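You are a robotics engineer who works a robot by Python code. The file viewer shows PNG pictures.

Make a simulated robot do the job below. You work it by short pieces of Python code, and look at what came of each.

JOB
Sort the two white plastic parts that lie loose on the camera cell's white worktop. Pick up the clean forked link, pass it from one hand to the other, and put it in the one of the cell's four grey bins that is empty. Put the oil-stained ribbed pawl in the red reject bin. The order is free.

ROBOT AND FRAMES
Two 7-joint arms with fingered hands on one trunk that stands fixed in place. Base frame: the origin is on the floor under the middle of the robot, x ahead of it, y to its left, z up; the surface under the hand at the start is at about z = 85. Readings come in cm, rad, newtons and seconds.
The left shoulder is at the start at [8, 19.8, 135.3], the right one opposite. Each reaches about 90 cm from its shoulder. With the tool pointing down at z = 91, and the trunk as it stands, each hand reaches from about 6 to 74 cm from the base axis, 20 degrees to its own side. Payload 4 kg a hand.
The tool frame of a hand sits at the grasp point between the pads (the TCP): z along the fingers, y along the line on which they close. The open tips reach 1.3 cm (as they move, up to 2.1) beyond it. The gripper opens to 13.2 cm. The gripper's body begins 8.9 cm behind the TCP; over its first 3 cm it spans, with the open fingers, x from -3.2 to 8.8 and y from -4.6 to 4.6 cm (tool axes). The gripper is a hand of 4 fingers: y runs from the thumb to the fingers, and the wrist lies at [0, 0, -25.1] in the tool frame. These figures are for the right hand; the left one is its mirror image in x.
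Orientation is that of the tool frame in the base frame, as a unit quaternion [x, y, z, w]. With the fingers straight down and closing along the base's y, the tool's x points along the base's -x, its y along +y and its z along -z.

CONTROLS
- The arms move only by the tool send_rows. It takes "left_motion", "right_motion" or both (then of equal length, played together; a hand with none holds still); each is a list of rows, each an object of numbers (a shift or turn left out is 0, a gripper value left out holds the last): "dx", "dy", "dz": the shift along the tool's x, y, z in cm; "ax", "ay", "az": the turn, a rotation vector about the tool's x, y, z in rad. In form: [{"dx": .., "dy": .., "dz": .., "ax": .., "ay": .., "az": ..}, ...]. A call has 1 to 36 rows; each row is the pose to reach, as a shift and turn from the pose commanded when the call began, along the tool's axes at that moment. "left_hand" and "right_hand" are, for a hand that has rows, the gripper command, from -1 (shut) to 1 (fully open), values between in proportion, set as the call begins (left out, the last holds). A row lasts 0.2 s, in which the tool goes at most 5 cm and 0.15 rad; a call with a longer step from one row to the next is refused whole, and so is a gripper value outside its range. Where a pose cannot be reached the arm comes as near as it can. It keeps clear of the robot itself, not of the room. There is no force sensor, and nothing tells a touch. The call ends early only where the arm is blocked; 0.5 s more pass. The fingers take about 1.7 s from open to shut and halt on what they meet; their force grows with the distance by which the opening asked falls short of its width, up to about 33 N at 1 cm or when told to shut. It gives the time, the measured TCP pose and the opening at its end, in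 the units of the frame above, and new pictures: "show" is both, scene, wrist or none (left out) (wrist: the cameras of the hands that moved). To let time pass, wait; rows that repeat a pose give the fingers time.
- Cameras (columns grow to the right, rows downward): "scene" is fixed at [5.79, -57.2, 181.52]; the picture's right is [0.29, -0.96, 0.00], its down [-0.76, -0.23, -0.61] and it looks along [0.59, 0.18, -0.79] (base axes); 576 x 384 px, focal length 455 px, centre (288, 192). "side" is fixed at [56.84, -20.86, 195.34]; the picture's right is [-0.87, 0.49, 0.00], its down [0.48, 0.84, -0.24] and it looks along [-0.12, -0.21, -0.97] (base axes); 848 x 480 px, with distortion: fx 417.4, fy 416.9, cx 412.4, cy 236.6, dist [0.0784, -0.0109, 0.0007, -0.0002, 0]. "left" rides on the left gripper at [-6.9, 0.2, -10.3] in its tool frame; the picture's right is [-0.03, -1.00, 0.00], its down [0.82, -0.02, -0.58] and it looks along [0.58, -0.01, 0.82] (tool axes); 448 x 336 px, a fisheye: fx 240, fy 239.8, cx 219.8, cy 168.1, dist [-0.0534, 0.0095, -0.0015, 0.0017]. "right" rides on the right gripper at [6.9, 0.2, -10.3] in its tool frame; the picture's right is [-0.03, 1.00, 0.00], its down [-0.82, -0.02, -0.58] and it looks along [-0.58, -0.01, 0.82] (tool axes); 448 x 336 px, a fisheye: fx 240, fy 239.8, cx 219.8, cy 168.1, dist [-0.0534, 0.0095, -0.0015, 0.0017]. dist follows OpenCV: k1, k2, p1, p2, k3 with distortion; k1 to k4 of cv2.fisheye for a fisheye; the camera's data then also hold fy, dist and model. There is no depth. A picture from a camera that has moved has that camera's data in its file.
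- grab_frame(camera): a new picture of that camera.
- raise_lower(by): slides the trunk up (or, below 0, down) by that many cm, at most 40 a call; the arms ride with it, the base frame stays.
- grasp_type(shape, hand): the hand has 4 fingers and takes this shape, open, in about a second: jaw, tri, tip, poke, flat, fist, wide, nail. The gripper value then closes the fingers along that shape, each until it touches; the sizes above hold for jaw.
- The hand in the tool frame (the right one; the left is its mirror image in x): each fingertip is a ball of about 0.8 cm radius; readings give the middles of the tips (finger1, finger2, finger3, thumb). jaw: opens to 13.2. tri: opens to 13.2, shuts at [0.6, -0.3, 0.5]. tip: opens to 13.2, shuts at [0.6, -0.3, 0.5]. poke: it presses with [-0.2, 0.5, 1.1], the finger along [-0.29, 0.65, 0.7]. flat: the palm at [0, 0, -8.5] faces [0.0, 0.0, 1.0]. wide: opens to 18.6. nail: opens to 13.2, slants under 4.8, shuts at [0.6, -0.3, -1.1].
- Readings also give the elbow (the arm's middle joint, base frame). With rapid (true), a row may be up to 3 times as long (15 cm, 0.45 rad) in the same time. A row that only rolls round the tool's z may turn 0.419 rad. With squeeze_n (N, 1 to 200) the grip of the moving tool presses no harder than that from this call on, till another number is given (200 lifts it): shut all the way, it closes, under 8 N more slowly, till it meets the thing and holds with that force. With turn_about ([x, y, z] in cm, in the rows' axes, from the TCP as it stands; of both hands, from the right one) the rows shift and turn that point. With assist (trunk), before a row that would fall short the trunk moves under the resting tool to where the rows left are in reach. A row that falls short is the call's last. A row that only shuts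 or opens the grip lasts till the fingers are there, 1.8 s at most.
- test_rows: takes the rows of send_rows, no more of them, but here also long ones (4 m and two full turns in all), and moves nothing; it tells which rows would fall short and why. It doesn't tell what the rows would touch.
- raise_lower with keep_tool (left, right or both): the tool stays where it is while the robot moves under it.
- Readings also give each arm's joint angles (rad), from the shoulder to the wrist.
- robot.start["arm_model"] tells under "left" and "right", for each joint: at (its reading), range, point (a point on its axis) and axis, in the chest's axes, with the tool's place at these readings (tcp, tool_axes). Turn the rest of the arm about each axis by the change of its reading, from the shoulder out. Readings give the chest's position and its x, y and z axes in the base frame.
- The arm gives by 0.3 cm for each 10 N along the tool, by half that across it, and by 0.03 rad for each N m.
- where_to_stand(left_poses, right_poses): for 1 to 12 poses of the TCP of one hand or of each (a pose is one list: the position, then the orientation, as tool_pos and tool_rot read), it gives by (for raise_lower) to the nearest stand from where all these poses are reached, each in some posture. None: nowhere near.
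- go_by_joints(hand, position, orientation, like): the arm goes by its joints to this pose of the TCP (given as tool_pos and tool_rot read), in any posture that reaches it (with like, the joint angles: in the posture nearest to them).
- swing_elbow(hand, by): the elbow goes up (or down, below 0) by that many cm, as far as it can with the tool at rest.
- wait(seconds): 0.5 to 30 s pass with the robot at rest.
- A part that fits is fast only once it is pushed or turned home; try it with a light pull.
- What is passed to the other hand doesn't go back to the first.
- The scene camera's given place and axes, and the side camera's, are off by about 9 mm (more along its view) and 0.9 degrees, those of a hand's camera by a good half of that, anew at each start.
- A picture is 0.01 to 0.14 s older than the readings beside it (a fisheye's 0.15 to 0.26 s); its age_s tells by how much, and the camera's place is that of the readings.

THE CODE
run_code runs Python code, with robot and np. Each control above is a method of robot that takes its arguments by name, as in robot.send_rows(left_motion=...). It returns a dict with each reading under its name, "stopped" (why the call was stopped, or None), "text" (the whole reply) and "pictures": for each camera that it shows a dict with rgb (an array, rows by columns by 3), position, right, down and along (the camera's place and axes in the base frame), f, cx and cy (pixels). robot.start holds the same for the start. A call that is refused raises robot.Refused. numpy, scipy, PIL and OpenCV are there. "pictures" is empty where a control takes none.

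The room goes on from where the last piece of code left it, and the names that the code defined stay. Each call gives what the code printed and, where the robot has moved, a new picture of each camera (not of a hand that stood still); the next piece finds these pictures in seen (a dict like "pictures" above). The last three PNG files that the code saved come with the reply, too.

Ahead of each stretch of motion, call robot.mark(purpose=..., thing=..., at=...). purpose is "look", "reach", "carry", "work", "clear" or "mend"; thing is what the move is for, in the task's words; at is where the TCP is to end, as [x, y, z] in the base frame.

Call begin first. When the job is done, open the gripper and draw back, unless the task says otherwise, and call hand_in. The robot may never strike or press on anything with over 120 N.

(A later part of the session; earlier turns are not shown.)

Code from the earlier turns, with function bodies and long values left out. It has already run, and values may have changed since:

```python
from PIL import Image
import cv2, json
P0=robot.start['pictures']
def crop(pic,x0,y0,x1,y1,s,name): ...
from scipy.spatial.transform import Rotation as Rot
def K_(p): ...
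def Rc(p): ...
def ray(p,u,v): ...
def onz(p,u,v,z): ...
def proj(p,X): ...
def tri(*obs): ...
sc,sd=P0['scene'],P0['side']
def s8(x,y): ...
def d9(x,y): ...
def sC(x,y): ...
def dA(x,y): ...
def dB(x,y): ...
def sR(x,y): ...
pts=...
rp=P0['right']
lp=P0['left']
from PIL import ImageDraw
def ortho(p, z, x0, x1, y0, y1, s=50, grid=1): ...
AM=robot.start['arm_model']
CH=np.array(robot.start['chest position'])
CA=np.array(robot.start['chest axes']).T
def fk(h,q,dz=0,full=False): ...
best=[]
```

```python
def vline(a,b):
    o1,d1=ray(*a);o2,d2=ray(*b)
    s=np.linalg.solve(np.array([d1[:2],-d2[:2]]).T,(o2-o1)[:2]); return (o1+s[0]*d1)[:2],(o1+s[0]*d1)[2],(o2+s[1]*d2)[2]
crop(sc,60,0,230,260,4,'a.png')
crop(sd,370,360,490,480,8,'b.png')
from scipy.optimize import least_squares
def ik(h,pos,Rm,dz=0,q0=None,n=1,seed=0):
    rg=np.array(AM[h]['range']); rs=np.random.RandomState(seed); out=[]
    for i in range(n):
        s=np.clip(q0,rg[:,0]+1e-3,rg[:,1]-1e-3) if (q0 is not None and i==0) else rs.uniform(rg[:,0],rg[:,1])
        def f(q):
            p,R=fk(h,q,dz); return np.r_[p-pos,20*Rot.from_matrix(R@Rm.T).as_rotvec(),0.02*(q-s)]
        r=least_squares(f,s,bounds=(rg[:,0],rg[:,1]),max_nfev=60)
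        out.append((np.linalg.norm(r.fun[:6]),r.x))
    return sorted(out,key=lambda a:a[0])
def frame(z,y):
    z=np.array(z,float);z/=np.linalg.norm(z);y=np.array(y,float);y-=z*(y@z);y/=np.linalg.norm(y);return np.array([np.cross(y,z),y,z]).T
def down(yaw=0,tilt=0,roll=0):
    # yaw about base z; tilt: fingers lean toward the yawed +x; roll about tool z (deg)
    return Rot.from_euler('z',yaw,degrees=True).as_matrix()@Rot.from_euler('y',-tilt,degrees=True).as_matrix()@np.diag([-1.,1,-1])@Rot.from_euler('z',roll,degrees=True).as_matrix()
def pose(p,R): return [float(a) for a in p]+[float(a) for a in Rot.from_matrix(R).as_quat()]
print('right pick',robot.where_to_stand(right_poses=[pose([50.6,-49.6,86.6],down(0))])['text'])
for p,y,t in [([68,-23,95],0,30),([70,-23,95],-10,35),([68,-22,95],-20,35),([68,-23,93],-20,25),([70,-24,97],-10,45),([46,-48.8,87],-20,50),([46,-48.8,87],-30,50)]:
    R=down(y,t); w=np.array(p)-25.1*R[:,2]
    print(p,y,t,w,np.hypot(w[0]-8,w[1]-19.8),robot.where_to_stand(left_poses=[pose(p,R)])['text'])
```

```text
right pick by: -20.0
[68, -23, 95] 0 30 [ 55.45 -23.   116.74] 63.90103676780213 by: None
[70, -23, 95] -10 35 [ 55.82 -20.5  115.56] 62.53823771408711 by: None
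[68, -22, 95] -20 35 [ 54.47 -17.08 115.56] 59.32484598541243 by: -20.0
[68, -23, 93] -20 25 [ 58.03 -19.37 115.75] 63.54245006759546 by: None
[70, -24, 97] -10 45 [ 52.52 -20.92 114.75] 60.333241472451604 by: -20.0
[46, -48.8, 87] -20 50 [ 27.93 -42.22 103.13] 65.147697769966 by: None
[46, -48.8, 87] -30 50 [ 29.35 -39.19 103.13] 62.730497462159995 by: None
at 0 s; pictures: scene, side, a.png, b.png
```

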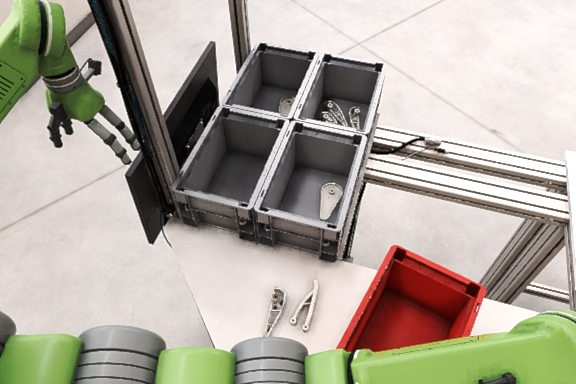

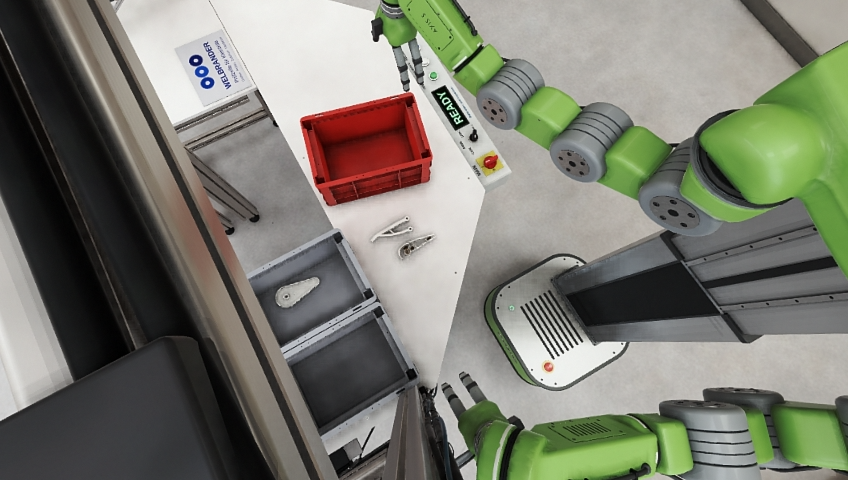

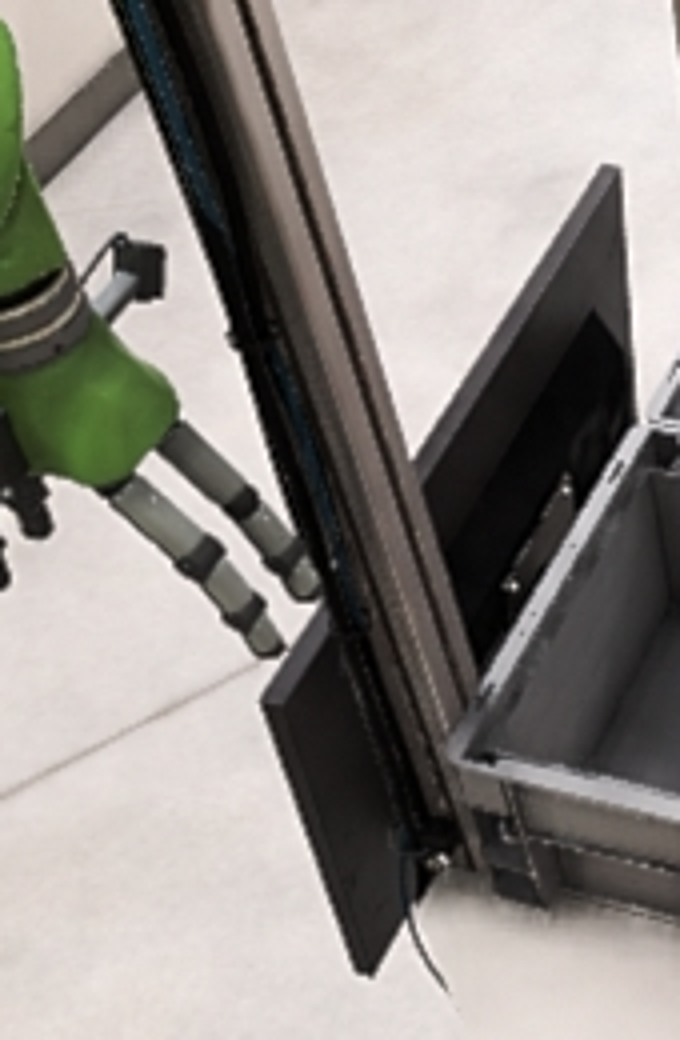

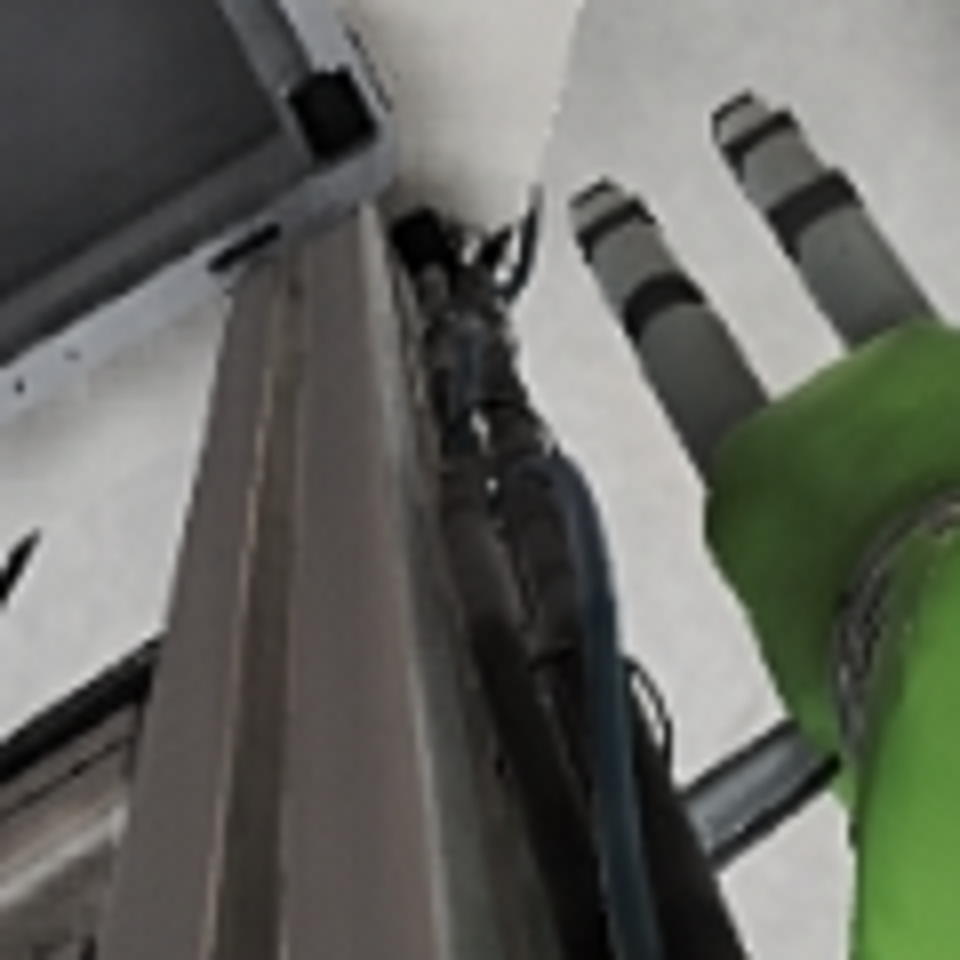

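```python
def sP(x,y): return (sc,60+x/4-.5,y/4-.5)
def dP(x,y): return (sd,370+x/8-.5,360+y/8-.5)
def l3(x,y): return (lp,x/3-.5,y/3-.5)
print('post far corner',vline(sP(365,330),dP(160,640)))
print('post near corner',vline(sP(300,330),dP(405,640)))
print('cable',vline(sP(235,330),dP(640,700)), tri(sP(255,335),l3(865,130)))
print('monitor corner',tri(sP(268,703),l3(585,80)), 'bottom', vline(sP(365,975),l3(585,80)))
print('mon far',onz(*sP(610,168),108))
# calibrate fixed cameras on the fingertips
for h in('left','right'):
    p=np.array(robot.start[h+'_tool_pos']);R=Rot.from_quat(robot.start[h+'_tool_rot']).as_matrix()
    T=p+np.array(robot.start[h+'_fingertips'])@R.T
    print(h,T,'side',proj(sd,T),'scene',proj(sc,T),sep='\n')
print('left tips tri',tri(sP(265,638),dP(742,125)),tri(sP(303,583),dP(600,212)))
state=dict(robot.start)
def cur(h): return np.array(state[h+'_tool_pos']),Rot.from_quat(state[h+'_tool_rot']).as_matrix()
def row(p0,R0,p,R):
    d=R0.T@(np.array(p)-p0);a=Rot.from_matrix(R0.T@R).as_rotvec()
    return dict(dx=float(d[0]),dy=float(d[1]),dz=float(d[2]),ax=float(a[0]),ay=float(a[1]),az=float(a[2]))
for p,y,t in [([68,-23,95],0,30),([70,-23,95],-10,35),([69,-24,95],-10,35),([68,-24,95],-15,35)]:
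    R=down(y,t); w=np.array(p)-25.1*R[:,2]
    print(p,y,t,w,np.hypot(w[0]-8,w[1]-19.8))
    print(robot.test_rows(left_motion=[row(*cur('left'),np.array(p)+[0,0,20],R)])['text'])
    print([(round(e,2),q) for e,q in ik('left',np.array(p),R,-20,n=8)[:4]])
```

```text
post far corner (array([ 65.8 , -11.39]), np.float64(125.0578380184577), np.float64(132.39262263848215))
post near corner (array([ 61.19, -11.44]), np.float64(128.59046773061107), np.float64(143.9269470801353))
cable (array([ 58.57, -10.21]), np.float64(130.31493711272876), np.float64(148.34885313251849)) (array([ 61.22,  -5.86, 125.73]), [2.29, 2.29])
monitor corner (array([ 59.67,  -1.3 , 100.34]), [0.44, 0.44]) bottom (array([59.31, -0.36]), np.float64(70.54009490445145), np.float64(94.29646027961144))
mon far [104.47  -5.6  108.  ]
left
[[ 54.72   3.82 116.95]
 [ 51.2    3.86 116.83]
 [ 51.04 -11.01 116.88]
 [ 54.74 -11.01 116.92]]
side
[[496.95 471.56]
 [514.69 459.96]
 [468.31 376.15]
 [450.41 387.16]]
scene
[[ 65.4  134.81]
 [ 55.03 147.52]
 [122.79 164.58]
 [132.35 150.66]]
right
[[ 25.9  -71.14 109.61]
 [ 29.51 -71.14 109.63]
 [ 29.6  -85.94 109.62]
 [ 25.87 -85.9  109.6 ]]
side
[[421.42  80.33]
 [407.84  87.2 ]
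 [376.69  38.31]
 [390.59  31.74]]
scene
[[419.78 412.39]
 [422.68 387.31]
 [526.26 417.89]
 [526.38 445.83]]
left tips tri (array([ 51.85, -11.67, 117.84]), [0.16, 0.16]) (array([ 55.48, -11.69, 117.92]), [0.14, 0.14])
[68, -23, 95] 0 30 [ 55.45 -23.   116.74] 63.90103676780213
every row is in reach
left fingertips at the last pose, as now bent (base frame): [[69.7, -15.5, 115.4], [66.5, -15.5, 113.6], [66.5, -30.3, 113.7], [69.7, -30.3, 115.4]]
[(np.float64(0.0), array([-0.73,  1.39, -0.11,  0.59,  0.21, -1.78,  2.82])), (np.float64(0.0), array([-0.73,  1.33,  0.19,  0.27,  0.15, -1.66,  2.8 ])), (np.float64(7.57), array([-0.8 ,  1.4 , -0.21,  0.75,  0.21, -2.  , -3.  ])), (np.float64(15.59), array([-0.45,  0.65,  1.01,  0.03, -2.86,  1.08, -1.79]))]
[70, -23, 95] -10 35 [ 55.82 -20.5  115.56] 62.53823771408711
every row is in reach
left fingertips at the last pose, as now bent (base frame): [[72.9, -16.0, 115.6], [70.0, -15.4, 113.5], [67.4, -30.0, 113.5], [70.3, -30.5, 115.6]]
[(np.float64(0.0), array([-0.7 ,  1.13,  0.41,  0.29,  0.15, -1.54,  2.55])), (np.float64(9.26), array([-0.85,  1.8 , -0.45,  0.03, -0.54, -1.19, -3.  ])), (np.float64(13.15), array([-0.45,  0.69,  0.95,  0.03, -2.86,  1.  , -1.95])), (np.float64(20.58), array([-0.63,  1.18, -0.21,  1.47,  1.63,  2.86,  3.  ]))]
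[69, -24, 95] -10 35 [ 54.82 -21.5  115.56] 62.43386364557542
every row is in reach
left fingertips at the last pose, as now bent (base frame): [[71.9, -17.0, 115.6], [69.0, -16.4, 113.5], [66.4, -31.0, 113.5], [69.3, -31.5, 115.6]]
[(np.float64(0.0), array([-0.72,  1.12,  0.43,  0.29,  0.14, -1.56,  2.58])), (np.float64(8.96), array([-0.87,  1.81, -0.45,  0.03, -0.52, -1.21, -3.  ])), (np.float64(13.37), array([-0.47,  0.66,  0.99,  0.03, -2.86,  0.99, -1.93])), (np.float64(20.66), array([-0.65,  1.17, -0.21,  1.48,  1.62,  2.86,  3.  ]))]
[68, -24, 95] -15 35 [ 54.09 -20.27 115.56] 61.078230544635424
every row is in reach
left fingertips at the last pose, as now bent (base frame): [[71.5, -17.2, 115.6], [68.6, -16.5, 113.5], [64.8, -30.8, 113.5], [67.6, -31.5, 115.6]]
[(np.float64(0.0), array([-0.72,  0.99,  0.58,  0.31,  0.21, -1.58,  2.48])), (np.float64(10.23), array([-0.88,  1.8 , -0.45,  0.03, -0.55, -1.21, -3.  ])), (np.float64(12.6), array([-0.47,  0.59,  1.08,  0.03, -2.86,  1.01, -2.  ])), (np.float64(19.2), array([-0.65,  1.17, -0.21,  1.48,  1.65,  2.86,  3.  ]))]
at 0 s; pictures: scene, side
```

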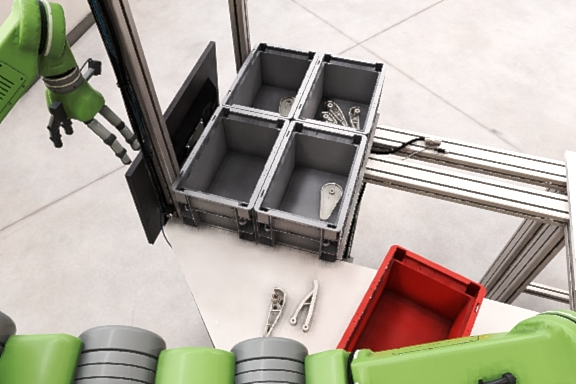

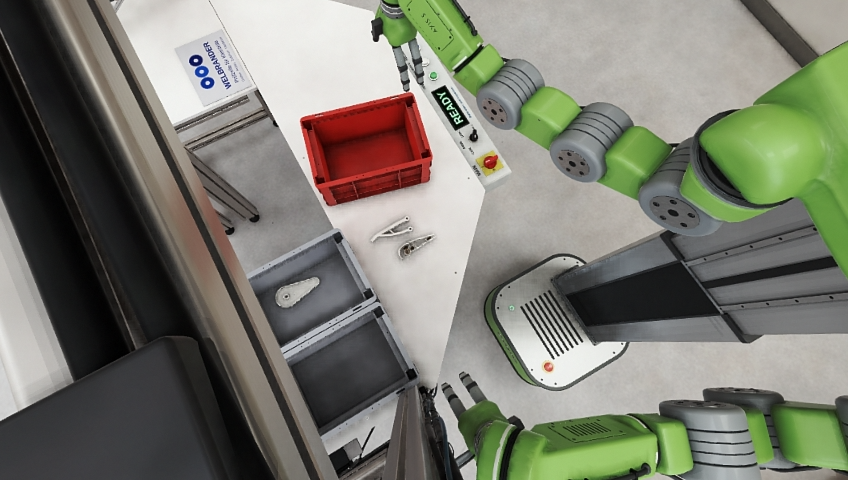

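```python
from scipy.spatial.transform import Slerp
def jac(h,q,dz):
    p,R,pts,axs=fk(h,q,dz,True)
    return p,R,np.r_[np.cross(axs,p-pts).T,20*axs.T],pts
def step_ik(h,q,pos,Rm,dz,it=60):
    rg=np.array(AM[h]['range']); q=np.array(q,float)
    for i in range(it):
        p,R,J,pts=jac(h,q,dz); e=np.r_[pos-p,20*Rot.from_matrix(Rm@R.T).as_rotvec()]
        if np.linalg.norm(e)<.01: break
        act=np.ones(7,bool)
        for k in range(4):
            Ja=J*act; dq=Ja.T@np.linalg.solve(Ja@Ja.T+1.0*np.eye(6),e)
            bad=((q<=rg[:,0]+1e-4)&(dq<0))|((q>=rg[:,1]-1e-4)&(dq>0))
            if not bad.any(): break
            act&=~bad
        dq*=min(1,.2/max(abs(dq).max(),1e-9)); q=np.clip(q+dq,rg[:,0],rg[:,1])
    return q,np.linalg.norm(e),pts
def sim(h,q,wps,dz,n=12,verbose=True):
    p0,R0=fk(h,q,dz); worst=0
    for p,R in wps:
        p=np.array(p,float); sl=Slerp([0,1],Rot.from_matrix([R0,R])); w=0
        for s in np.linspace(0,1,n+1)[1:]:
            q,e,pts=step_ik(h,q,p0+(p-p0)*s,sl(s).as_matrix(),dz); w=max(w,e)
        if verbose: print(h,p,'err %.2f worst %.2f'%(e,w),q,'J3',pts[2],'J4',pts[3],'W',pts[5])
        p0,R0=p,R; worst=max(worst,w)
    return q,worst
qL=robot.start['left_joint angles'];qR=robot.start['right_joint angles']
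for dz in (-10,-15,-20):
    print(dz)
    for p,y,t in [([69,-24,95],-10,35),([68,-24,95],-15,35)]:
        sim('left',qL,[([45,-15,110],down(y,20)),(p,down(y,t))],dz)
    sim('right',qR,[([47,-52,110],down(0)),([50.6,-49.6,86.6],down(0)),([45,-48,110],down(0)),([43,-69,110],down(-14)),([43,-69,88],down(-14))],dz)
```

```text
-10
left [ 45. -15. 110.] err 0.00 worst 0.00 [-0.86  0.18  1.63  0.48  1.77  2.68 -2.14] J3 [  9.97  17.49 108.8 ] J4 [ 20.04   5.73 116.24] W [ 36.53 -13.51 133.61]
left [ 69. -24.  95.] err 0.00 worst 0.01 [-0.72  1.05  0.22  0.43  2.42  1.39 -1.37] J3 [ 18.93  10.14 116.92] J4 [ 31.76  -1.17 115.33] W [ 54.8  -21.49 115.58]
left [ 45. -15. 110.] err 0.00 worst 0.00 [-0.85  0.16  1.64  0.5   1.83  2.65 -2.21] J3 [  9.75  17.8  108.73] J4 [ 20.03   6.13 116.04] W [ 36.69 -12.77 133.61]
left [ 68. -24.  95.] err 0.01 worst 0.01 [-0.72  0.91  0.36  0.49  2.46  1.43 -1.5 ] J3 [ 18.03  11.07 115.01] J4 [ 30.93  -0.16 113.41] W [ 54.07 -20.26 115.58]
right [ 47. -52. 110.] err 1.07 worst 1.07 [ 0.69  0.54  1.53  0.03  1.84  2.86 -0.42] J3 [ 14.68 -25.25 110.92] J4 [ 24.69 -33.54 122.17] W [ 46.31 -51.42 134.67]
right [ 50.6 -49.6  86.6] err 0.00 worst 0.21 [0.61 0.3  0.85 0.73 2.23 2.41 0.04] J3 [ 12.14 -22.63 109.3 ] J4 [ 25.92 -32.3  105.82] W [ 50.6  -49.6  111.74]
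right [ 45. -48. 110.] err 2.97 worst 2.97 [ 0.65  0.42  1.66  0.03  1.84  2.86 -0.38] J3 [ 13.44 -23.88 109.98] J4 [ 23.73 -31.75 121.26] W [ 45.99 -48.75 133.86]
right [ 43. -69. 110.] err 0.01 worst 2.21 [ 0.95  1.17  0.58  0.27  1.98  2.72 -0.3 ] J3 [ 16.96 -32.32 118.7 ] J4 [ 26.17 -45.3  125.18] W [ 43.   -68.99 135.14]
right [ 43. -69.  88.] err 0.00 worst 0.00 [0.95 0.9  0.2  0.67 2.36 2.21 0.08] J3 [ 15.65 -30.48 114.9 ] J4 [ 25.27 -44.04 110.58] W [ 43.   -68.99 113.14]
-15
left [ 45. -15. 110.] err 0.00 worst 0.16 [-0.86  0.35  1.66  0.34  1.61  2.85 -2.32] J3 [ 11.76  15.4  104.54] J4 [ 20.69   4.97 114.87] W [ 36.53 -13.51 133.61]
left [ 69. -24.  95.] err 0.00 worst 0.00 [-0.72  1.09  0.19  0.56  2.37  1.56 -1.48] J3 [ 19.17   9.94 112.49] J4 [ 32.    -1.39 111.08] W [ 54.8  -21.49 115.58]
left [ 45. -15. 110.] err 0.00 worst 0.17 [-0.85  0.33  1.66  0.38  1.64  2.85 -2.4 ] J3 [ 11.6   15.71 104.42] J4 [ 20.8    5.25 114.47] W [ 36.69 -12.78 133.61]
left [ 68. -24.  95.] err 0.00 worst 0.00 [-0.72  0.97  0.28  0.65  2.4   1.61 -1.61] J3 [ 18.51  10.65 110.89] J4 [ 31.4   -0.56 109.09] W [ 54.07 -20.26 115.58]
right [ 47. -52. 110.] err 3.12 worst 3.12 [ 0.69  0.58  1.58  0.03  1.84  2.86 -0.42] J3 [ 15.14 -25.64 106.3 ] J4 [ 24.33 -33.25 118.67] W [ 44.99 -50.33 133.66]
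right [ 50.6 -49.6  86.6] err 0.00 worst 2.30 [ 0.61  0.31  1.    0.64  2.11  2.55 -0.07] J3 [ 12.28 -22.72 104.36] J4 [ 26.33 -32.59 103.66] W [ 50.6  -49.59 111.74]
right [ 45. -48. 110.] err 5.03 worst 5.03 [ 0.65  0.5   1.66  0.03  1.84  2.86 -0.38] J3 [ 14.46 -24.66 105.61] J4 [ 23.94 -31.92 117.97] W [ 45.27 -48.2  132.92]
right [ 43. -69. 110.] err 0.01 worst 4.36 [ 0.95  1.34  0.5   0.21  1.91  2.8  -0.37] J3 [ 17.49 -33.08 116.52] J4 [ 26.31 -45.51 124.44] W [ 42.99 -68.98 135.14]
right [ 43. -69.  88.] err 0.00 worst 0.00 [ 0.95  0.92  0.26  0.71  2.22  2.41 -0.06] J3 [ 15.78 -30.66 110.19] J4 [ 25.56 -44.44 107.1 ] W [ 43.   -68.99 113.14]
-20
left [ 45. -15. 110.] err 0.62 worst 0.77 [-0.86  0.6   1.66  0.08  1.59  2.86 -2.33] J3 [ 14.22  12.52 101.5 ] J4 [ 21.14   4.43 114.97] W [ 37.01 -14.11 133.63]
left [ 69. -24.  95.] err 0.01 worst 0.01 [-0.72  1.14  0.25  0.53  2.33  1.66 -1.55] J3 [ 19.46   9.68 108.28] J4 [ 32.33  -1.68 108.68] W [ 54.79 -21.48 115.58]
left [ 45. -15. 110.] err 0.73 worst 0.85 [-0.85  0.58  1.66  0.12  1.62  2.86 -2.41] J3 [ 14.11  12.84 101.29] J4 [ 21.34   4.62 114.52] W [ 37.24 -13.45 133.61]
left [ 68. -24.  95.] err 0.00 worst 0.00 [-0.72  1.03  0.34  0.61  2.36  1.71 -1.67] J3 [ 18.89  10.32 106.67] J4 [ 31.85  -0.95 106.79] W [ 54.07 -20.26 115.58]
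right [ 47. -52. 110.] err 5.07 worst 5.07 [ 0.69  0.66  1.59  0.03  1.84  2.86 -0.42] J3 [ 15.93 -26.29 102.03] J4 [ 24.26 -33.19 115.38] W [ 43.86 -49.4  132.6 ]
right [ 50.6 -49.6  86.6] err 0.00 worst 4.29 [ 0.61  0.35  1.16  0.49  2.01  2.68 -0.17] J3 [ 12.79 -23.09  99.57] J4 [ 26.7  -32.84 102.17] W [ 50.6  -49.59 111.74]
right [ 45. -48. 110.] err 6.91 worst 6.91 [ 0.65  0.59  1.66  0.03  1.84  2.86 -0.38] J3 [ 15.48 -25.44 101.39] J4 [ 24.05 -32.   114.76] W [ 44.23 -47.41 132.04]
right [ 43. -69. 110.] err 0.00 worst 6.31 [ 0.95  1.59  0.29  0.18  1.87  2.83 -0.41] J3 [ 17.75 -33.43 115.65] J4 [ 26.38 -45.6  124.17] W [ 43.   -68.99 135.14]
right [ 43. -69.  88.] err 0.00 worst 0.00 [ 0.95  0.96  0.34  0.67  2.09  2.59 -0.19] J3 [ 15.98 -30.95 105.68] J4 [ 25.91 -44.94 104.62] W [ 43.   -68.99 113.14]
at 0 s; pictures: none, as the robot has not moved
```

```python
DZ=-10
qpick,_=sim('right',qR,[([49.8,-49.5,106],down(0))],0)
qpick,_=sim('right',qpick,[([49.8,-49.5,96],down(0)),([49.8,-49.5,86],down(0))],DZ)
uR=np.array([np.cos(np.radians(10)),np.sin(np.radians(10)),0])
def left_from_right(pR,RR,d=7.4,sg=1):
    u=RR@uR; return np.array(pR)+d*u, frame(-u,sg*RR[:,2])
def margin(h,q):
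    rg=np.array(AM[h]['range']); return np.minimum(q-rg[:,0],rg[:,1]-q)
res=[]
for pR in ([45,-28,104],[48,-30,104],[42,-30,100],[45,-34,102],[42,-24,104]):
  for yaw in (-40,-55,-70):
    for t in (25,35,45):
      for rl in (0,20):
        RR=Rot.from_euler('z',yaw,degrees=True).as_matrix()@Rot.from_euler('y',t,degrees=True).as_matrix()@Rot.from_euler('x',rl,degrees=True).as_matrix()@np.diag([-1.,1,-1])
        q,w=sim('right',qpick,[([49,-48,96],down(0)),(pR,RR)],DZ,n=5,verbose=False)
        if w>.1: continue
        for sg in (1,-1):
            pl,RL=left_from_right(pR,RR,sg=sg)
            ql,wl=sim('left',qL,[(pl-8*RL[:,2],RL),(pl,RL)],DZ,n=6,verbose=False)
            e=np.linalg.norm(fk('left',ql,DZ)[0]-pl)
            if e>.1: continue
            res.append((pR,yaw,t,rl,sg,round(wl,1),q,ql,np.degrees(Rot.from_matrix(RL@down(-10,35).T).magnitude()).round()))
print(len(res))
for r in res:
    if margin('right',r[6])[5]>.12 and margin('left',r[7]).min()>.1: print(*r)
```

```text
right [ 49.8 -49.5 106. ] err 0.00 worst 0.01 [ 0.62  0.33  1.06  0.67  1.85  2.86 -0.34] J3 [ 12.5  -22.93 119.46] J4 [ 26.49 -32.9  119.97] W [ 49.8  -49.49 131.14]
right [ 49.8 -49.5  96. ] err 0.00 worst 0.00 [ 0.62  0.33  1.06  0.67  1.85  2.86 -0.34] J3 [ 12.5  -22.93 109.46] J4 [ 26.49 -32.9  109.97] W [ 49.8  -49.49 121.14]
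right [ 49.8 -49.5  86. ] err 0.00 worst 0.00 [ 0.62  0.35  0.61  0.99  2.11  2.56 -0.08] J3 [ 12.75 -23.11 109.57] J4 [ 25.67 -32.32 102.98] W [ 49.8  -49.5  111.14]
0
at 0 s; pictures: none, as the robot has not moved
```

```python
import time
res=[];rs=np.random.RandomState(1);t0=time.time()
Rplace=down(-10,35)
while time.time()-t0<45:
    pR=np.array([rs.uniform(38,52),rs.uniform(-40,-20),rs.uniform(102,120)])
    az=rs.uniform(-20,90);el=rs.uniform(10,70)
    z=np.array([np.cos(np.radians(el))*np.cos(np.radians(az)),np.cos(np.radians(el))*np.sin(np.radians(az)),-np.sin(np.radians(el))])
    RR=frame(z,[-np.sin(np.radians(az)),np.cos(np.radians(az)),0])@Rot.from_euler('z',rs.uniform(20,150),degrees=True).as_matrix()
    u=RR@uR
    if u[1]<.4 or u[2]<-.1: continue
    q,w=sim('right',qpick,[(pR,RR)],DZ,n=4,verbose=False)
    if w>.1: continue
    for sg in (1,-1):
        pl,RL=left_from_right(pR,RR,sg=sg)
        a=np.degrees(Rot.from_matrix(RL@Rplace.T).magnitude())
        if a>110: continue
        ql,wl=sim('left',qL,[(pl,RL)],DZ,n=4,verbose=False)
        e=np.linalg.norm(fk('left',ql,DZ)[0]-pl)
        if e>.1: continue
        cost=a+np.degrees(Rot.from_matrix(RL@down(0).T).magnitude())+2*np.degrees(Rot.from_matrix(RR@down(0).T).magnitude())
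        res.append((round(cost),pR.round(),RR[:,2],RL[:,2],sg,q,ql,RR))
print(len(res))
k=0
for r in sorted(res,key=lambda r:r[0]):
    if margin('right',r[5])[4:].min()>.2 and margin('left',r[6])[4:].min()>.2:
        print(*r[:7]);k+=1
        if k>14:break
```

```text
1
at 0 s; pictures: none, as the robot has not moved
```

```python
def handR(z,uhint):
    z=np.array(z,float);z/=np.linalg.norm(z);u=np.array(uhint,float);u-=z*(u@z);u/=np.linalg.norm(u)
    R=np.array([u,np.cross(z,u),z]).T
    return R@Rot.from_euler('z',-10,degrees=True).as_matrix()
for pR,z,uh in [([48,-30,104],[.4,.3,-.85],[-.3,.8,.4]),([50,-32,106],[.6,.3,-.7],[-.4,.8,.3]),([50,-32,110],[.8,.45,-.4],[-.4,.8,.4]),([48,-35,100],[0.1,0.1,-1],[-.5,.8,0]),([48,-35,112],[0.85,0.5,0],[-.4,.7,.5])]:
    RR=handR(z,uh); print('---',RR@uR)
    q,w=sim('right',qpick,[(pR,RR)],DZ)
    for sg in (1,-1):
        pl,RL=left_from_right(pR,RR,sg=sg); print(sg,np.degrees(Rot.from_matrix(RL@Rplace.T).magnitude()))
        ql,wl=sim('left',qL,[(pl,RL)],DZ)
```

```text
--- [-0.23  0.95  0.23]
right [ 48. -30. 104.] err 0.00 worst 0.00 [ 0.54 -0.39  1.57  1.17  2.41  2.86  1.29] J3 [  2.55 -16.46 109.79] J4 [ 17.05 -25.18 106.77] W [ 37.8  -37.65 125.67]
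1 68.3399043434269
left [ 46.31 -22.99 105.68] err 7.44 worst 7.44 [-0.75  0.5  -0.28  2.35  2.86  1.79 -1.3 ] J3 [ 12.77  15.34 109.83] J4 [19.14  9.41 95.02] W [ 33.41  -3.86 118.77]
-1 163.75423209357868
left [ 46.31 -22.99 105.68] err 7.45 worst 9.12 [-0.75  0.42 -0.11  2.27  2.86  1.79  1.84] J3 [ 14.1   14.13 110.72] J4 [19.2   9.38 95.01] W [ 33.39  -3.79 118.86]
--- [-0.29  0.94  0.16]
right [ 50. -32. 106.] err 0.00 worst 0.01 [ 0.65 -0.05  0.9   1.74  2.68  2.79  1.41] J3 [  7.31 -19.2  108.56] J4 [ 19.22 -28.24 100.1 ] W [ 34.44 -39.78 124.16]
1 67.74061473450277
left [ 47.86 -25.01 107.16] err 7.28 worst 7.28 [-0.81  0.49 -0.29  2.31  2.86  1.54 -1.38] J3 [ 12.45  15.15 109.79] J4 [18.27  9.08 94.82] W [ 32.76  -6.01 117.32]
-1 173.22260265526742
left [ 47.86 -25.01 107.16] err 7.28 worst 9.57 [-0.81  0.49 -0.29  2.31  2.86  1.54  1.76] J3 [ 12.43  15.17 109.78] J4 [18.26  9.08 94.82] W [ 32.76  -6.02 117.31]
--- [-0.31  0.88  0.36]
right [ 50. -32. 110.] err 4.47 worst 4.47 [ 0.72  0.66 -0.33  2.53  2.86  2.86  1.75] J3 [ 14.65 -25.6  111.05] J4 [ 22.32 -32.39  97.25] W [ 31.22 -40.24 125.59]
1 57.898076961049306
left [ 47.68 -25.5  112.68] err 2.99 worst 2.99 [-0.71  0.73 -0.31  2.25  2.86  1.95 -1.99] J3 [ 15.51  13.28 111.76] J4 [24.19  5.75 99.  ] W [ 36.96  -5.32 124.66]
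-1 166.0798711447256
left [ 47.68 -25.5  112.68] err 2.98 worst 4.04 [-0.71  0.63 -0.11  2.16  2.86  1.95  1.15] J3 [ 16.5   12.41 112.83] J4 [24.19  5.74 98.99] W [ 36.95  -5.32 124.65]
--- [-0.53  0.85  0.03]
right [ 48. -35. 100.] err 1.15 worst 1.15 [ 0.44 -0.2   1.66  0.69  2.    2.86  0.75] J3 [  4.99 -18.3  108.87] J4 [ 20.43 -25.65 110.54] W [ 45.31 -37.46 124.14]
1 84.05832462857867
left [ 44.05 -28.74 100.23] err 2.15 worst 2.96 [-0.97  0.18 -0.22  2.03  2.86  0.53 -0.14] J3 [  9.76  17.23 108.81] J4 [11.4  14.83 91.88] W [ 28.    -9.36 101.02]
-1 133.82721261412104
left [ 44.05 -28.74 100.23] err 0.01 worst 0.01 [-0.88 -0.7   1.66  0.57  1.67 -0.15 -1.73] J3 [  1.15  28.04 112.43] J4 [ 11.26  15.84 105.8 ] W [ 30.65  -7.5  101.01]
--- [-0.43  0.73  0.53]
right [ 48. -35. 112.] err 12.49 worst 12.49 [ 0.79  0.56 -0.09  2.48  2.86  2.86  2.02] J3 [ 15.35 -27.07 112.11] J4 [ 22.02 -33.76  97.76] W [ 28.91 -40.65 126.89]
1 54.38299951119935
left [ 44.81 -29.58 115.9 ] err 0.00 worst 0.00 [-0.87  0.12  1.14  1.23  2.73  1.79 -2.23] J3 [  9.3   18.24 108.65] J4 [ 20.28   5.15 107.  ] W [ 33.98 -11.17 129.14]
-1 146.5396316240331
left [ 44.81 -29.58 115.9 ] err 0.00 worst 0.01 [-0.87  0.42  0.57  1.66  2.61  2.02  0.82] J3 [ 12.46  14.48 110.01] J4 [ 22.76   2.19 103.85] W [ 33.97 -11.17 129.14]
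at 0 s; pictures: none, as the robot has not moved
```

```python
def wrap(a): return (a+np.pi)%(2*np.pi)-np.pi
def rodr(a,t):
    t=np.asarray(t)[...,None,None];Kx=np.array([[0,-a[2],a[1]],[a[2],0,-a[0]],[-a[1],a[0],0]])
    return np.eye(3)+np.sin(t)*Kx+(1-np.cos(t))*(Kx@Kx)
Z={}
for h in('left','right'):
    p,R,pts,axs=fk(h,np.zeros(7),0,True); axs=axs/np.linalg.norm(axs,axis=1)[:,None]
    Z[h]=(p,R,pts,axs); print(h,p,R,pts,axs,sep='\n')
```

```text
left
[ 8.   19.77 46.1 ]
[[ 0.  1. -0.]
 [ 1.  0. -0.]
 [-0. -0. -1.]]
[[  8.02  19.76 145.33]
 [  8.02  19.76 135.33]
 [  8.02  19.76 118.53]
 [ 11.63  19.75 101.74]
 [  8.02  19.76  91.97]
 [  8.02  19.76  71.23]
 [  8.    19.77  64.23]]
[[-0.   -0.    1.  ]
 [ 0.   -1.   -0.  ]
 [ 0.   -1.   -0.  ]
 [ 0.   -1.   -0.  ]
 [ 0.   -0.    1.  ]
 [ 0.   -0.87  0.5 ]
 [ 0.    0.    1.  ]]
right
[  8.02 -19.74  46.09]
[[ 0.  1. -0.]
 [ 1.  0. -0.]
 [ 0. -0. -1.]]
[[  8.02 -19.75 145.33]
 [  8.02 -19.75 135.32]
 [  8.02 -19.74 118.53]
 [ 11.63 -19.75 101.73]
 [  8.02 -19.75  91.98]
 [  8.02 -19.74  71.23]
 [  8.02 -19.74  64.23]]
[[ 0.    0.   -1.  ]
 [-0.   -1.   -0.  ]
 [-0.   -1.   -0.  ]
 [-0.   -1.   -0.  ]
 [-0.   -0.   -1.  ]
 [-0.   -0.87 -0.5 ]
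 [-0.   -0.   -1.  ]]
at 0 s; pictures: none, as the robot has not moved
```

```python
PSI=np.radians(np.arange(30,181,2.))   # q2+q3+q4
def aik(h,p,R,dz,br=1):
    sgn=1 if h=='left' else -1
    W=np.array(p)-25.13*R[:,2]; d=W-np.array([8.02,19.75*sgn,135.33+dz])
    az=np.arctan2(d[1],d[0]); r=np.hypot(d[0],d[1]); q1=az*sgn
    # forearm
    fx=-3.61*np.cos(PSI)+30.51*np.sin(PSI); fz=-3.61*np.sin(PSI)-30.51*np.cos(PSI)
    ex,ez=r-fx,d[2]-fz; L1,L2=16.8,np.hypot(3.61,16.79); a0=np.arctan2(3.61,16.79)
    c=(ex**2+ez**2-L1**2-L2**2)/(2*L1*L2); ok=abs(c)<=1; b=np.arccos(np.clip(c,-1,1))
    q3=b-a0; q2=np.arctan2(ex,-ez)-np.arctan2(L2*np.sin(b),L1+L2*np.cos(b)); q4=PSI-q2-q3
    _,R0,_,ax=Z[h]; a5=np.array([0,0,sgn*1.]);a6=np.array([0,-.8660254,.5*sgn]);R0=np.array([[0,1,0],[1,0,0],[0,0,-1.]])
    M=rodr([0,-1,0],-PSI)@rodr([0,0,1],-az)@R@R0.T
    v=M@a5; c6=(v@a5-.25)/.75; ok&=c6>=-1; q6=br*np.arccos(np.clip(c6,-1,1))
    w=rodr(a6,q6)@a5; q5=wrap(sgn*(np.arctan2(v[:,1],v[:,0])-np.arctan2(w[:,1],w[:,0])))
    N=rodr(a6,-q6)@rodr(a5,-q5)@M; q7=sgn*np.arctan2(N[:,1,0],N[:,0,0])
    Q=np.c_[np.full(len(PSI),q1),q2,q3,q4,q5,q6,q7]; rg=np.array(AM[h]['range'])
    m=np.minimum(Q-rg[:,0],rg[:,1]-Q).min(1); m[~ok]=-9
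    return Q,m
def best(h,p,R,dz,br=1):
    Q,m=aik(h,p,R,dz,br); i=m.argmax(); return m[i],Q[i],int((m>0).sum())
print(best('right',[49.8,-49.5,86],down(0),-10)); print(fk('right',best('right',[49.8,-49.5,86],down(0),-10)[1],-10))
print(best('left',[69,-24,95],Rplace,-10)); print(fk('left',best('left',[69,-24,95],Rplace,-10)[1],-10))
for dz in (0,-10):
    res=[];t0=time.time();n=0
    while time.time()-t0<25:
        n+=1
        pR=np.array([rs.uniform(30,54),rs.uniform(-45,-15),rs.uniform(94,125)])
        RR=down(0)@Rot.from_rotvec(rs.normal(size=3)*[.5,.5,.6]+[0,0,1.2]).as_matrix()
        mr,qr,nr=best('right',pR,RR,dz)
        if mr<.12 or qr[5]<.8: continue
        pl,RL=left_from_right(pR,RR,sg=1)
        ml,ql,nl=best('left',pl,RL,dz)
        if ml<.12 or ql[5]<.8 or ql[4]<0 or qr[4]<0: continue
        res.append((round(min(mr,ml),2),pR.round(),RR[:,2],RL[:,2],qr,ql,nr,nl,RR))
    print(dz,n,len(res))
    for r in sorted(res,key=lambda r:-r[0])[:12]: print(*r[:8])
```

```text
(np.float64(0.5201347770033329), array([0.62, 0.22, 1.04, 0.56, 2.31, 2.29, 0.12]), 12)
(array([ 49.8, -49.5,  86. ]), array([[-1.,  0.,  0.],
       [ 0.,  1.,  0.],
       [-0.,  0., -1.]]))
(np.float64(0.46135399183097947), array([-0.72,  1.1 ,  0.04,  0.61,  2.4 ,  1.45, -1.41]), 6)
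(array([ 69.  , -24.  ,  94.99]), array([[-0.81,  0.17,  0.56],
       [ 0.14,  0.98, -0.1 ],
       [-0.57, -0.  , -0.82]]))
0 11344 243
0.58 [ 50. -24. 101.] [ 0.44 -0.29 -0.85] [ 0.77 -0.36  0.52] [-0.1  -0.48  1.01  1.67  2.04  2.16  1.06] [-1.1   0.2   0.16  0.62  0.11  1.55  2.21] 14 7
0.55 [ 49. -21.  99.] [ 0.49 -0.07 -0.87] [ 0.74 -0.5   0.45] [-0.   -0.28  0.54  2.01  2.3   2.19  1.14] [-0.97 -0.11  0.37  0.75  0.02  1.28  2.21] 14 9
0.55 [ 49. -23. 109.] [ 0.52 -0.42 -0.75] [ 0.7  -0.29  0.65] [-0.24 -0.43  1.02  1.78  1.71  2.31  0.94] [-1.06  0.2   0.15  0.77  0.04  1.57  2.25] 14 8
0.52 [ 52. -34.  96.] [ 0.25 -0.11 -0.96] [ 0.8  -0.53  0.27] [ 0.3  -0.13  0.81  1.42  2.27  2.29  0.83] [-1.12  0.37  0.08  0.56  0.32  1.15  2.23] 14 6
0.51 [ 39. -26.  94.] [ 0.26 -0.07 -0.96] [ 0.63 -0.74  0.23] [ 0.17 -0.57  0.72  1.98  2.24  2.35  1.19] [-1.11 -0.31  0.25  1.22  0.16  0.8   2.43] 13 11
0.5 [ 53. -32.  94.] [-0.03 -0.09 -1.  ] [ 0.97 -0.26 -0.  ] [ 0.21 -0.04  1.16  0.73  2.16  2.36  0.55] [-1.27  0.27  0.34  0.65  1.04  1.22  1.69] 13 8
0.47 [ 34. -40.  96.] [ 0.19 -0.12 -0.97] [ 0.62 -0.75  0.21] [ 0.66 -0.68  1.06  1.72  2.26  2.38  0.72] [-1.4  -0.1   0.65  0.53  0.42  1.01  2.19] 13 10
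0.46 [ 53. -31.  97.] [-0.07 -0.41 -0.91] [ 0.95 -0.3   0.06] [ 0.03 -0.01  1.15  0.71  1.78  2.4   0.64] [-1.24  0.2   0.38  0.72  0.98  1.16  2.06] 12 9
0.46 [ 45. -43. 106.] [ 0.27 -0.35 -0.9 ] [ 0.67 -0.61  0.44] [ 0.45 -0.4   1.18  1.53  2.02  2.4   0.68] [-1.24  0.46  0.11  0.55  0.2   1.2   2.36] 11 6
0.45 [ 52. -42. 102.] [ 0.08 -0.26 -0.96] [ 0.8  -0.56  0.21] [ 0.36 -0.03  1.16  0.93  2.    2.41  0.65] [-1.18  0.45  0.16  0.62  0.59  0.93  2.27] 12 7
0.44 [ 45. -29. 103.] [ 0.3  -0.24 -0.92] [ 0.75 -0.54  0.38] [ 0.11 -0.58  1.21  1.6   2.    2.43  0.87] [-1.19 -0.19  0.61  0.77  0.36  1.11  2.2 ] 10 11
0.43 [ 48. -21. 108.] [ 0.42 -0.51 -0.75] [ 0.84 -0.1   0.54] [-0.36 -0.46  1.16  1.57  1.49  2.43  0.71] [-1.24  0.17  0.28  0.75  0.35  1.72  2.08] 12 8
-10 15865 124
0.56 [ 53. -28.  96.] [ 0.46 -0.24 -0.85] [ 0.76 -0.39  0.52] [ 0.06 -0.3   1.03  1.61  2.08  2.31  0.85] [-1.05  0.22  0.2   0.73  0.18  1.31  2.19] 14 8
0.53 [ 45. -17.  96.] [ 0.51  0.02 -0.86] [ 0.72 -0.55  0.41] [-0.08 -0.62  1.08  1.92  2.25  2.33  1.18] [-0.95 -0.47  0.4   1.4   0.18  0.85  2.16] 14 15
0.45 [ 41. -32.  97.] [ 0.53 -0.18 -0.83] [ 0.75 -0.36  0.55] [ 0.39 -0.7   1.01  2.1   2.34  2.29  0.62] [-1.37  0.24  0.29  0.55  0.24  1.66  1.78] 14 7
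0.45 [ 41. -36.  98.] [ 0.29 -0.51 -0.81] [ 0.76 -0.39  0.52] [ 0.15 -0.65  1.2   1.78  1.72  2.4   0.64] [-1.38  0.39  0.18  0.55  0.3   1.58  2.19] 13 7
0.45 [ 47. -43.  99.] [ 0.46 -0.2  -0.86] [ 0.66 -0.57  0.49] [ 0.58 -0.32  1.15  1.57  2.31  2.41  0.62] [-1.19  0.5   0.13  0.52  0.15  1.22  2.15] 11 7
0.44 [ 34. -44.  98.] [ 0.35 -0.35 -0.87] [ 0.56 -0.67  0.49] [ 0.73 -0.71  1.21  1.9   2.18  2.43  0.59] [-1.38  0.23  0.34  0.62  0.18  1.2   2.22] 11 8
0.44 [ 36. -32. 123.] [ 0.21 -0.95 -0.22] [ 0.64 -0.04  0.76] [-0.46 -0.02  0.86  2.05  0.52  2.34  0.1 ] [-1.43  0.3   0.68  0.55  0.14  1.77  2.42] 16 10
0.43 [ 34. -43.  98.] [ 0.48 -0.26 -0.84] [ 0.56 -0.65  0.52] [ 0.88 -0.66  1.04  2.06  2.42  2.43  0.52] [-1.39  0.25  0.31  0.6   0.15  1.28  2.05] 12 7
0.42 [ 53. -32. 108.] [ 0.54 -0.4  -0.74] [ 0.73 -0.21  0.65] [ 0.08 -0.22  1.18  1.63  1.81  2.44  0.49] [-1.13  0.56  0.11  0.54  0.17  1.57  2.1 ] 10 7
0.42 [ 48. -23.  97.] [ 0.52  0.1  -0.85] [ 0.79 -0.42  0.44] [ 0.2  -0.46  0.99  1.88  2.44  2.39  0.81] [-1.12 -0.31  0.68  0.89  0.38  1.16  1.74] 14 12
0.41 [ 52. -24.  99.] [ 0.65  0.03 -0.75] [ 0.71 -0.38  0.6 ] [ 0.18 -0.13  0.52  2.16  2.43  2.33  0.83] [-0.98  0.06  0.31  0.82  0.06  1.32  1.92] 15 9
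0.41 [ 37. -42.  95.] [ 0.47 -0.17 -0.87] [ 0.63 -0.62  0.46] [ 0.82 -0.57  0.97  1.97  2.45  2.42  0.51] [-1.38  0.33  0.16  0.62  0.23  1.29  1.97] 15 8
at 0 s; pictures: none, as the robot has not moved
```

```python
def skel(h,q,dz):
    p,R,pts,_=fk(h,q,dz,True); ch=[pts[1],pts[2],pts[3],pts[5],p-12*R[:,2]]
    return np.vstack([np.linspace(a,b,6) for a,b in zip(ch[:-1],ch[1:])])
def armdist(ql,qr,dz):
    a,b=skel('left',ql,dz),skel('right',qr,dz); return np.linalg.norm(a[:,None]-b[None],axis=2).min()
for dz in (0,-10):
    res=[];t0=time.time();n=0
    while time.time()-t0<28:
        n+=1
        pR=np.array([rs.uniform(38,54),rs.uniform(-45,-20),rs.uniform(95,115)])
        az=np.radians(rs.uniform(-65,-10));el=np.radians(rs.uniform(8,50))
        zl=np.array([np.cos(el)*np.cos(az),np.cos(el)*np.sin(az),-np.sin(el)])
        zr=Rot.from_rotvec(zl*np.radians(rs.uniform(-70,70))).apply(frame(zl,[0,0,-1])[:,1])
        RR=handR(zr,-zl)
        mr,qr,nr=best('right',pR,RR,dz)
        if mr<.08 or qr[4]<0: continue
        pl,RL=left_from_right(pR,RR,sg=1)
        ml,ql,nl=best('left',pl,RL,dz)
        if ml<.08 or ql[4]<0 : continue
        ad=armdist(ql,qr,dz)
        if ad<16: continue
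        res.append((round(min(mr,ml),2),pR.round(),RR[:,2],RL[:,2],qr,ql,nr,nl,round(ad),RR))
    print(dz,n,len(res))
    for r in sorted(res,key=lambda r:-r[0])[:12]: print(*r[:9])
```

```text
0 21794 498
0.41 [ 51. -44.  95.] [-0.14  0.07 -0.99] [ 0.76 -0.63 -0.15] [0.51 0.36 0.93 0.46 2.18 2.45 0.63] [-1.17  0.26  0.41  0.76  1.5   0.55  1.48] 9 10 19
0.38 [ 47. -45.  95.] [-0.1   0.11 -0.99] [ 0.7  -0.69 -0.15] [0.6  0.11 1.22 0.41 2.25 2.43 0.66] [-1.21  0.11  0.57  0.76  1.5   0.5   1.44] 8 11 20
0.37 [ 54. -40.  98.] [ 0.02  0.29 -0.96] [ 0.84 -0.53 -0.15] [0.54 0.32 1.05 0.41 2.47 2.46 0.56] [-1.15  0.14  0.54  0.86  1.61  0.69  0.97] 8 11 18
0.36 [ 48. -38.  96.] [ 0.06  0.32 -0.95] [ 0.76 -0.63 -0.16] [ 0.59 -0.06  1.29  0.58  2.47  2.5   0.63] [-1.18 -0.21  0.92  0.75  1.58  0.56  1.06] 9 13 18
0.35 [ 51. -26.  95.] [-0.22 -0.3  -0.93] [ 0.97 -0.17 -0.17] [-0.02  0.04  1.28  0.39  1.85  2.49  0.5 ] [-1.29 -0.09  0.83  0.69  1.33  1.29  1.62] 8 11 17
0.34 [ 54. -26.  97.] [-0.03  0.35 -0.94] [ 0.73 -0.63 -0.26] [0.31 0.08 1.14 0.6  2.49 2.52 0.94] [-0.86 -0.63  1.29  0.84  2.45  0.28  0.33] 9 13 22
0.34 [ 48. -35.  96.] [ 0.12  0.32 -0.94] [ 0.68 -0.72 -0.16] [ 0.57 -0.13  1.17  0.84  2.5   2.53  0.79] [-1.05 -0.31  0.84  0.97  1.88  0.3   0.84] 10 14 20
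0.34 [ 52. -44.  95.] [-0.46 -0.37 -0.81] [ 0.78 -0.6  -0.18] [0.27 0.65 0.54 0.38 1.63 2.5  0.64] [-1.18  0.35  0.26  0.86  1.6   0.62  1.92] 8 9 19
0.34 [ 52. -28.  97.] [-0.09  0.33 -0.94] [ 0.97 -0.18 -0.16] [0.35 0.06 1.3  0.39 2.45 2.52 0.34] [-1.29 -0.03  0.84  0.62  1.31  1.3   0.97] 7 12 17
0.34 [ 52. -26.  97.] [-0.07  0.33 -0.94] [ 0.97 -0.2  -0.15] [ 0.3  -0.01  1.31  0.48  2.46  2.52  0.41] [-1.27 -0.2   0.96  0.66  1.32  1.24  0.99] 8 13 17
0.33 [ 50. -29.  95.] [-0.1   0.14 -0.99] [ 0.8  -0.58 -0.16] [ 0.29 -0.05  1.27  0.6   2.25  2.54  0.76] [-1.08 -0.33  0.7   1.16  1.72  0.54  1.13] 9 15 20
0.33 [ 51. -23.  96.] [-0.11  0.27 -0.96] [ 0.74 -0.62 -0.26] [ 0.22 -0.03  1.32  0.49  2.4   2.53  0.96] [-0.87 -0.74  1.2   1.07  2.41  0.34  0.45] 8 13 22
-10 28069 45
0.25 [ 50. -43.  95.] [ 0.17  0.33 -0.93] [ 0.61 -0.77 -0.16] [0.7  0.13 1.4  0.39 2.48 2.6  0.71] [-1.04 -0.21  1.23  0.58  2.46  0.28  0.2 ] 6 14 19
0.23 [ 49. -44.  95.] [ 0.21  0.33 -0.92] [ 0.59 -0.79 -0.15] [0.74 0.09 1.42 0.41 2.54 2.57 0.74] [-1.05 -0.19  1.24  0.52  2.4   0.23  0.26] 7 13 19
0.22 [ 53. -45.  97.] [ 0.1   0.32 -0.94] [ 0.66 -0.73 -0.17] [0.65 0.44 1.19 0.25 2.41 2.61 0.66] [-1.04 -0.02  1.12  0.54  2.37  0.37  0.31] 5 13 17
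0.21 [ 53. -42. 103.] [ 0.28  0.42 -0.86] [ 0.65 -0.74 -0.15] [0.72 0.29 1.43 0.27 2.62 2.65 0.7 ] [-1.02 -0.17  1.37  0.55  2.56  0.42 -0.15] 5 14 18
0.19 [ 51. -41.  99.] [ 0.29  0.44 -0.85] [ 0.62 -0.76 -0.18] [0.74 0.11 1.39 0.49 2.63 2.67 0.72] [-1.01 -0.29  1.4   0.56  2.62  0.36 -0.19] 7 14 18
0.18 [ 49. -40.  95.] [ 0.18  0.43 -0.88] [ 0.64 -0.73 -0.22] [0.7  0.04 1.48 0.36 2.57 2.62 0.7 ] [-1.05 -0.34  1.3   0.72  2.5   0.44 -0.  ] 6 14 18
0.17 [ 53. -28.  99.] [ 0.24  0.52 -0.82] [ 0.79 -0.59 -0.15] [ 0.5  -0.07  1.4   0.73  2.69  2.68  0.77] [-0.97 -0.5   1.08  1.27  2.3   0.63 -0.1 ] 6 13 19
0.17 [ 49. -40.  98.] [ 0.3   0.48 -0.82] [ 0.63 -0.75 -0.21] [0.78 0.   1.49 0.46 2.66 2.69 0.69] [-1.05 -0.33  1.32  0.76  2.58  0.49 -0.25] 4 14 18
0.17 [ 49. -38.  96.] [ 0.35  0.45 -0.82] [ 0.62 -0.77 -0.16] [ 0.73 -0.12  1.3   0.88  2.68  2.69  0.77] [-1.   -0.47  1.37  0.74  2.63  0.29 -0.22] 6 13 19
0.17 [ 51. -42.  99.] [ 0.31  0.5  -0.81] [ 0.66 -0.73 -0.2 ] [0.77 0.15 1.35 0.45 2.69 2.69 0.66] [-1.05 -0.22  1.26  0.7   2.48  0.5  -0.19] 6 14 17
0.16 [ 53. -27.  97.] [ 0.1  0.6 -0.8] [ 0.8  -0.52 -0.3 ] [0.48 0.03 1.45 0.41 2.68 2.7  0.69] [-1.01 -0.43  1.02  1.36  2.31  0.94 -0.27] 5 13 18
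0.16 [ 50. -39.  97.] [ 0.07  0.36 -0.93] [ 0.65 -0.73 -0.23] [0.62 0.19 1.47 0.22 2.38 2.7  0.65] [-1.03 -0.33  1.34  0.7   2.56  0.48  0.05] 3 14 18
at 0 s; pictures: none, as the robot has not moved
```

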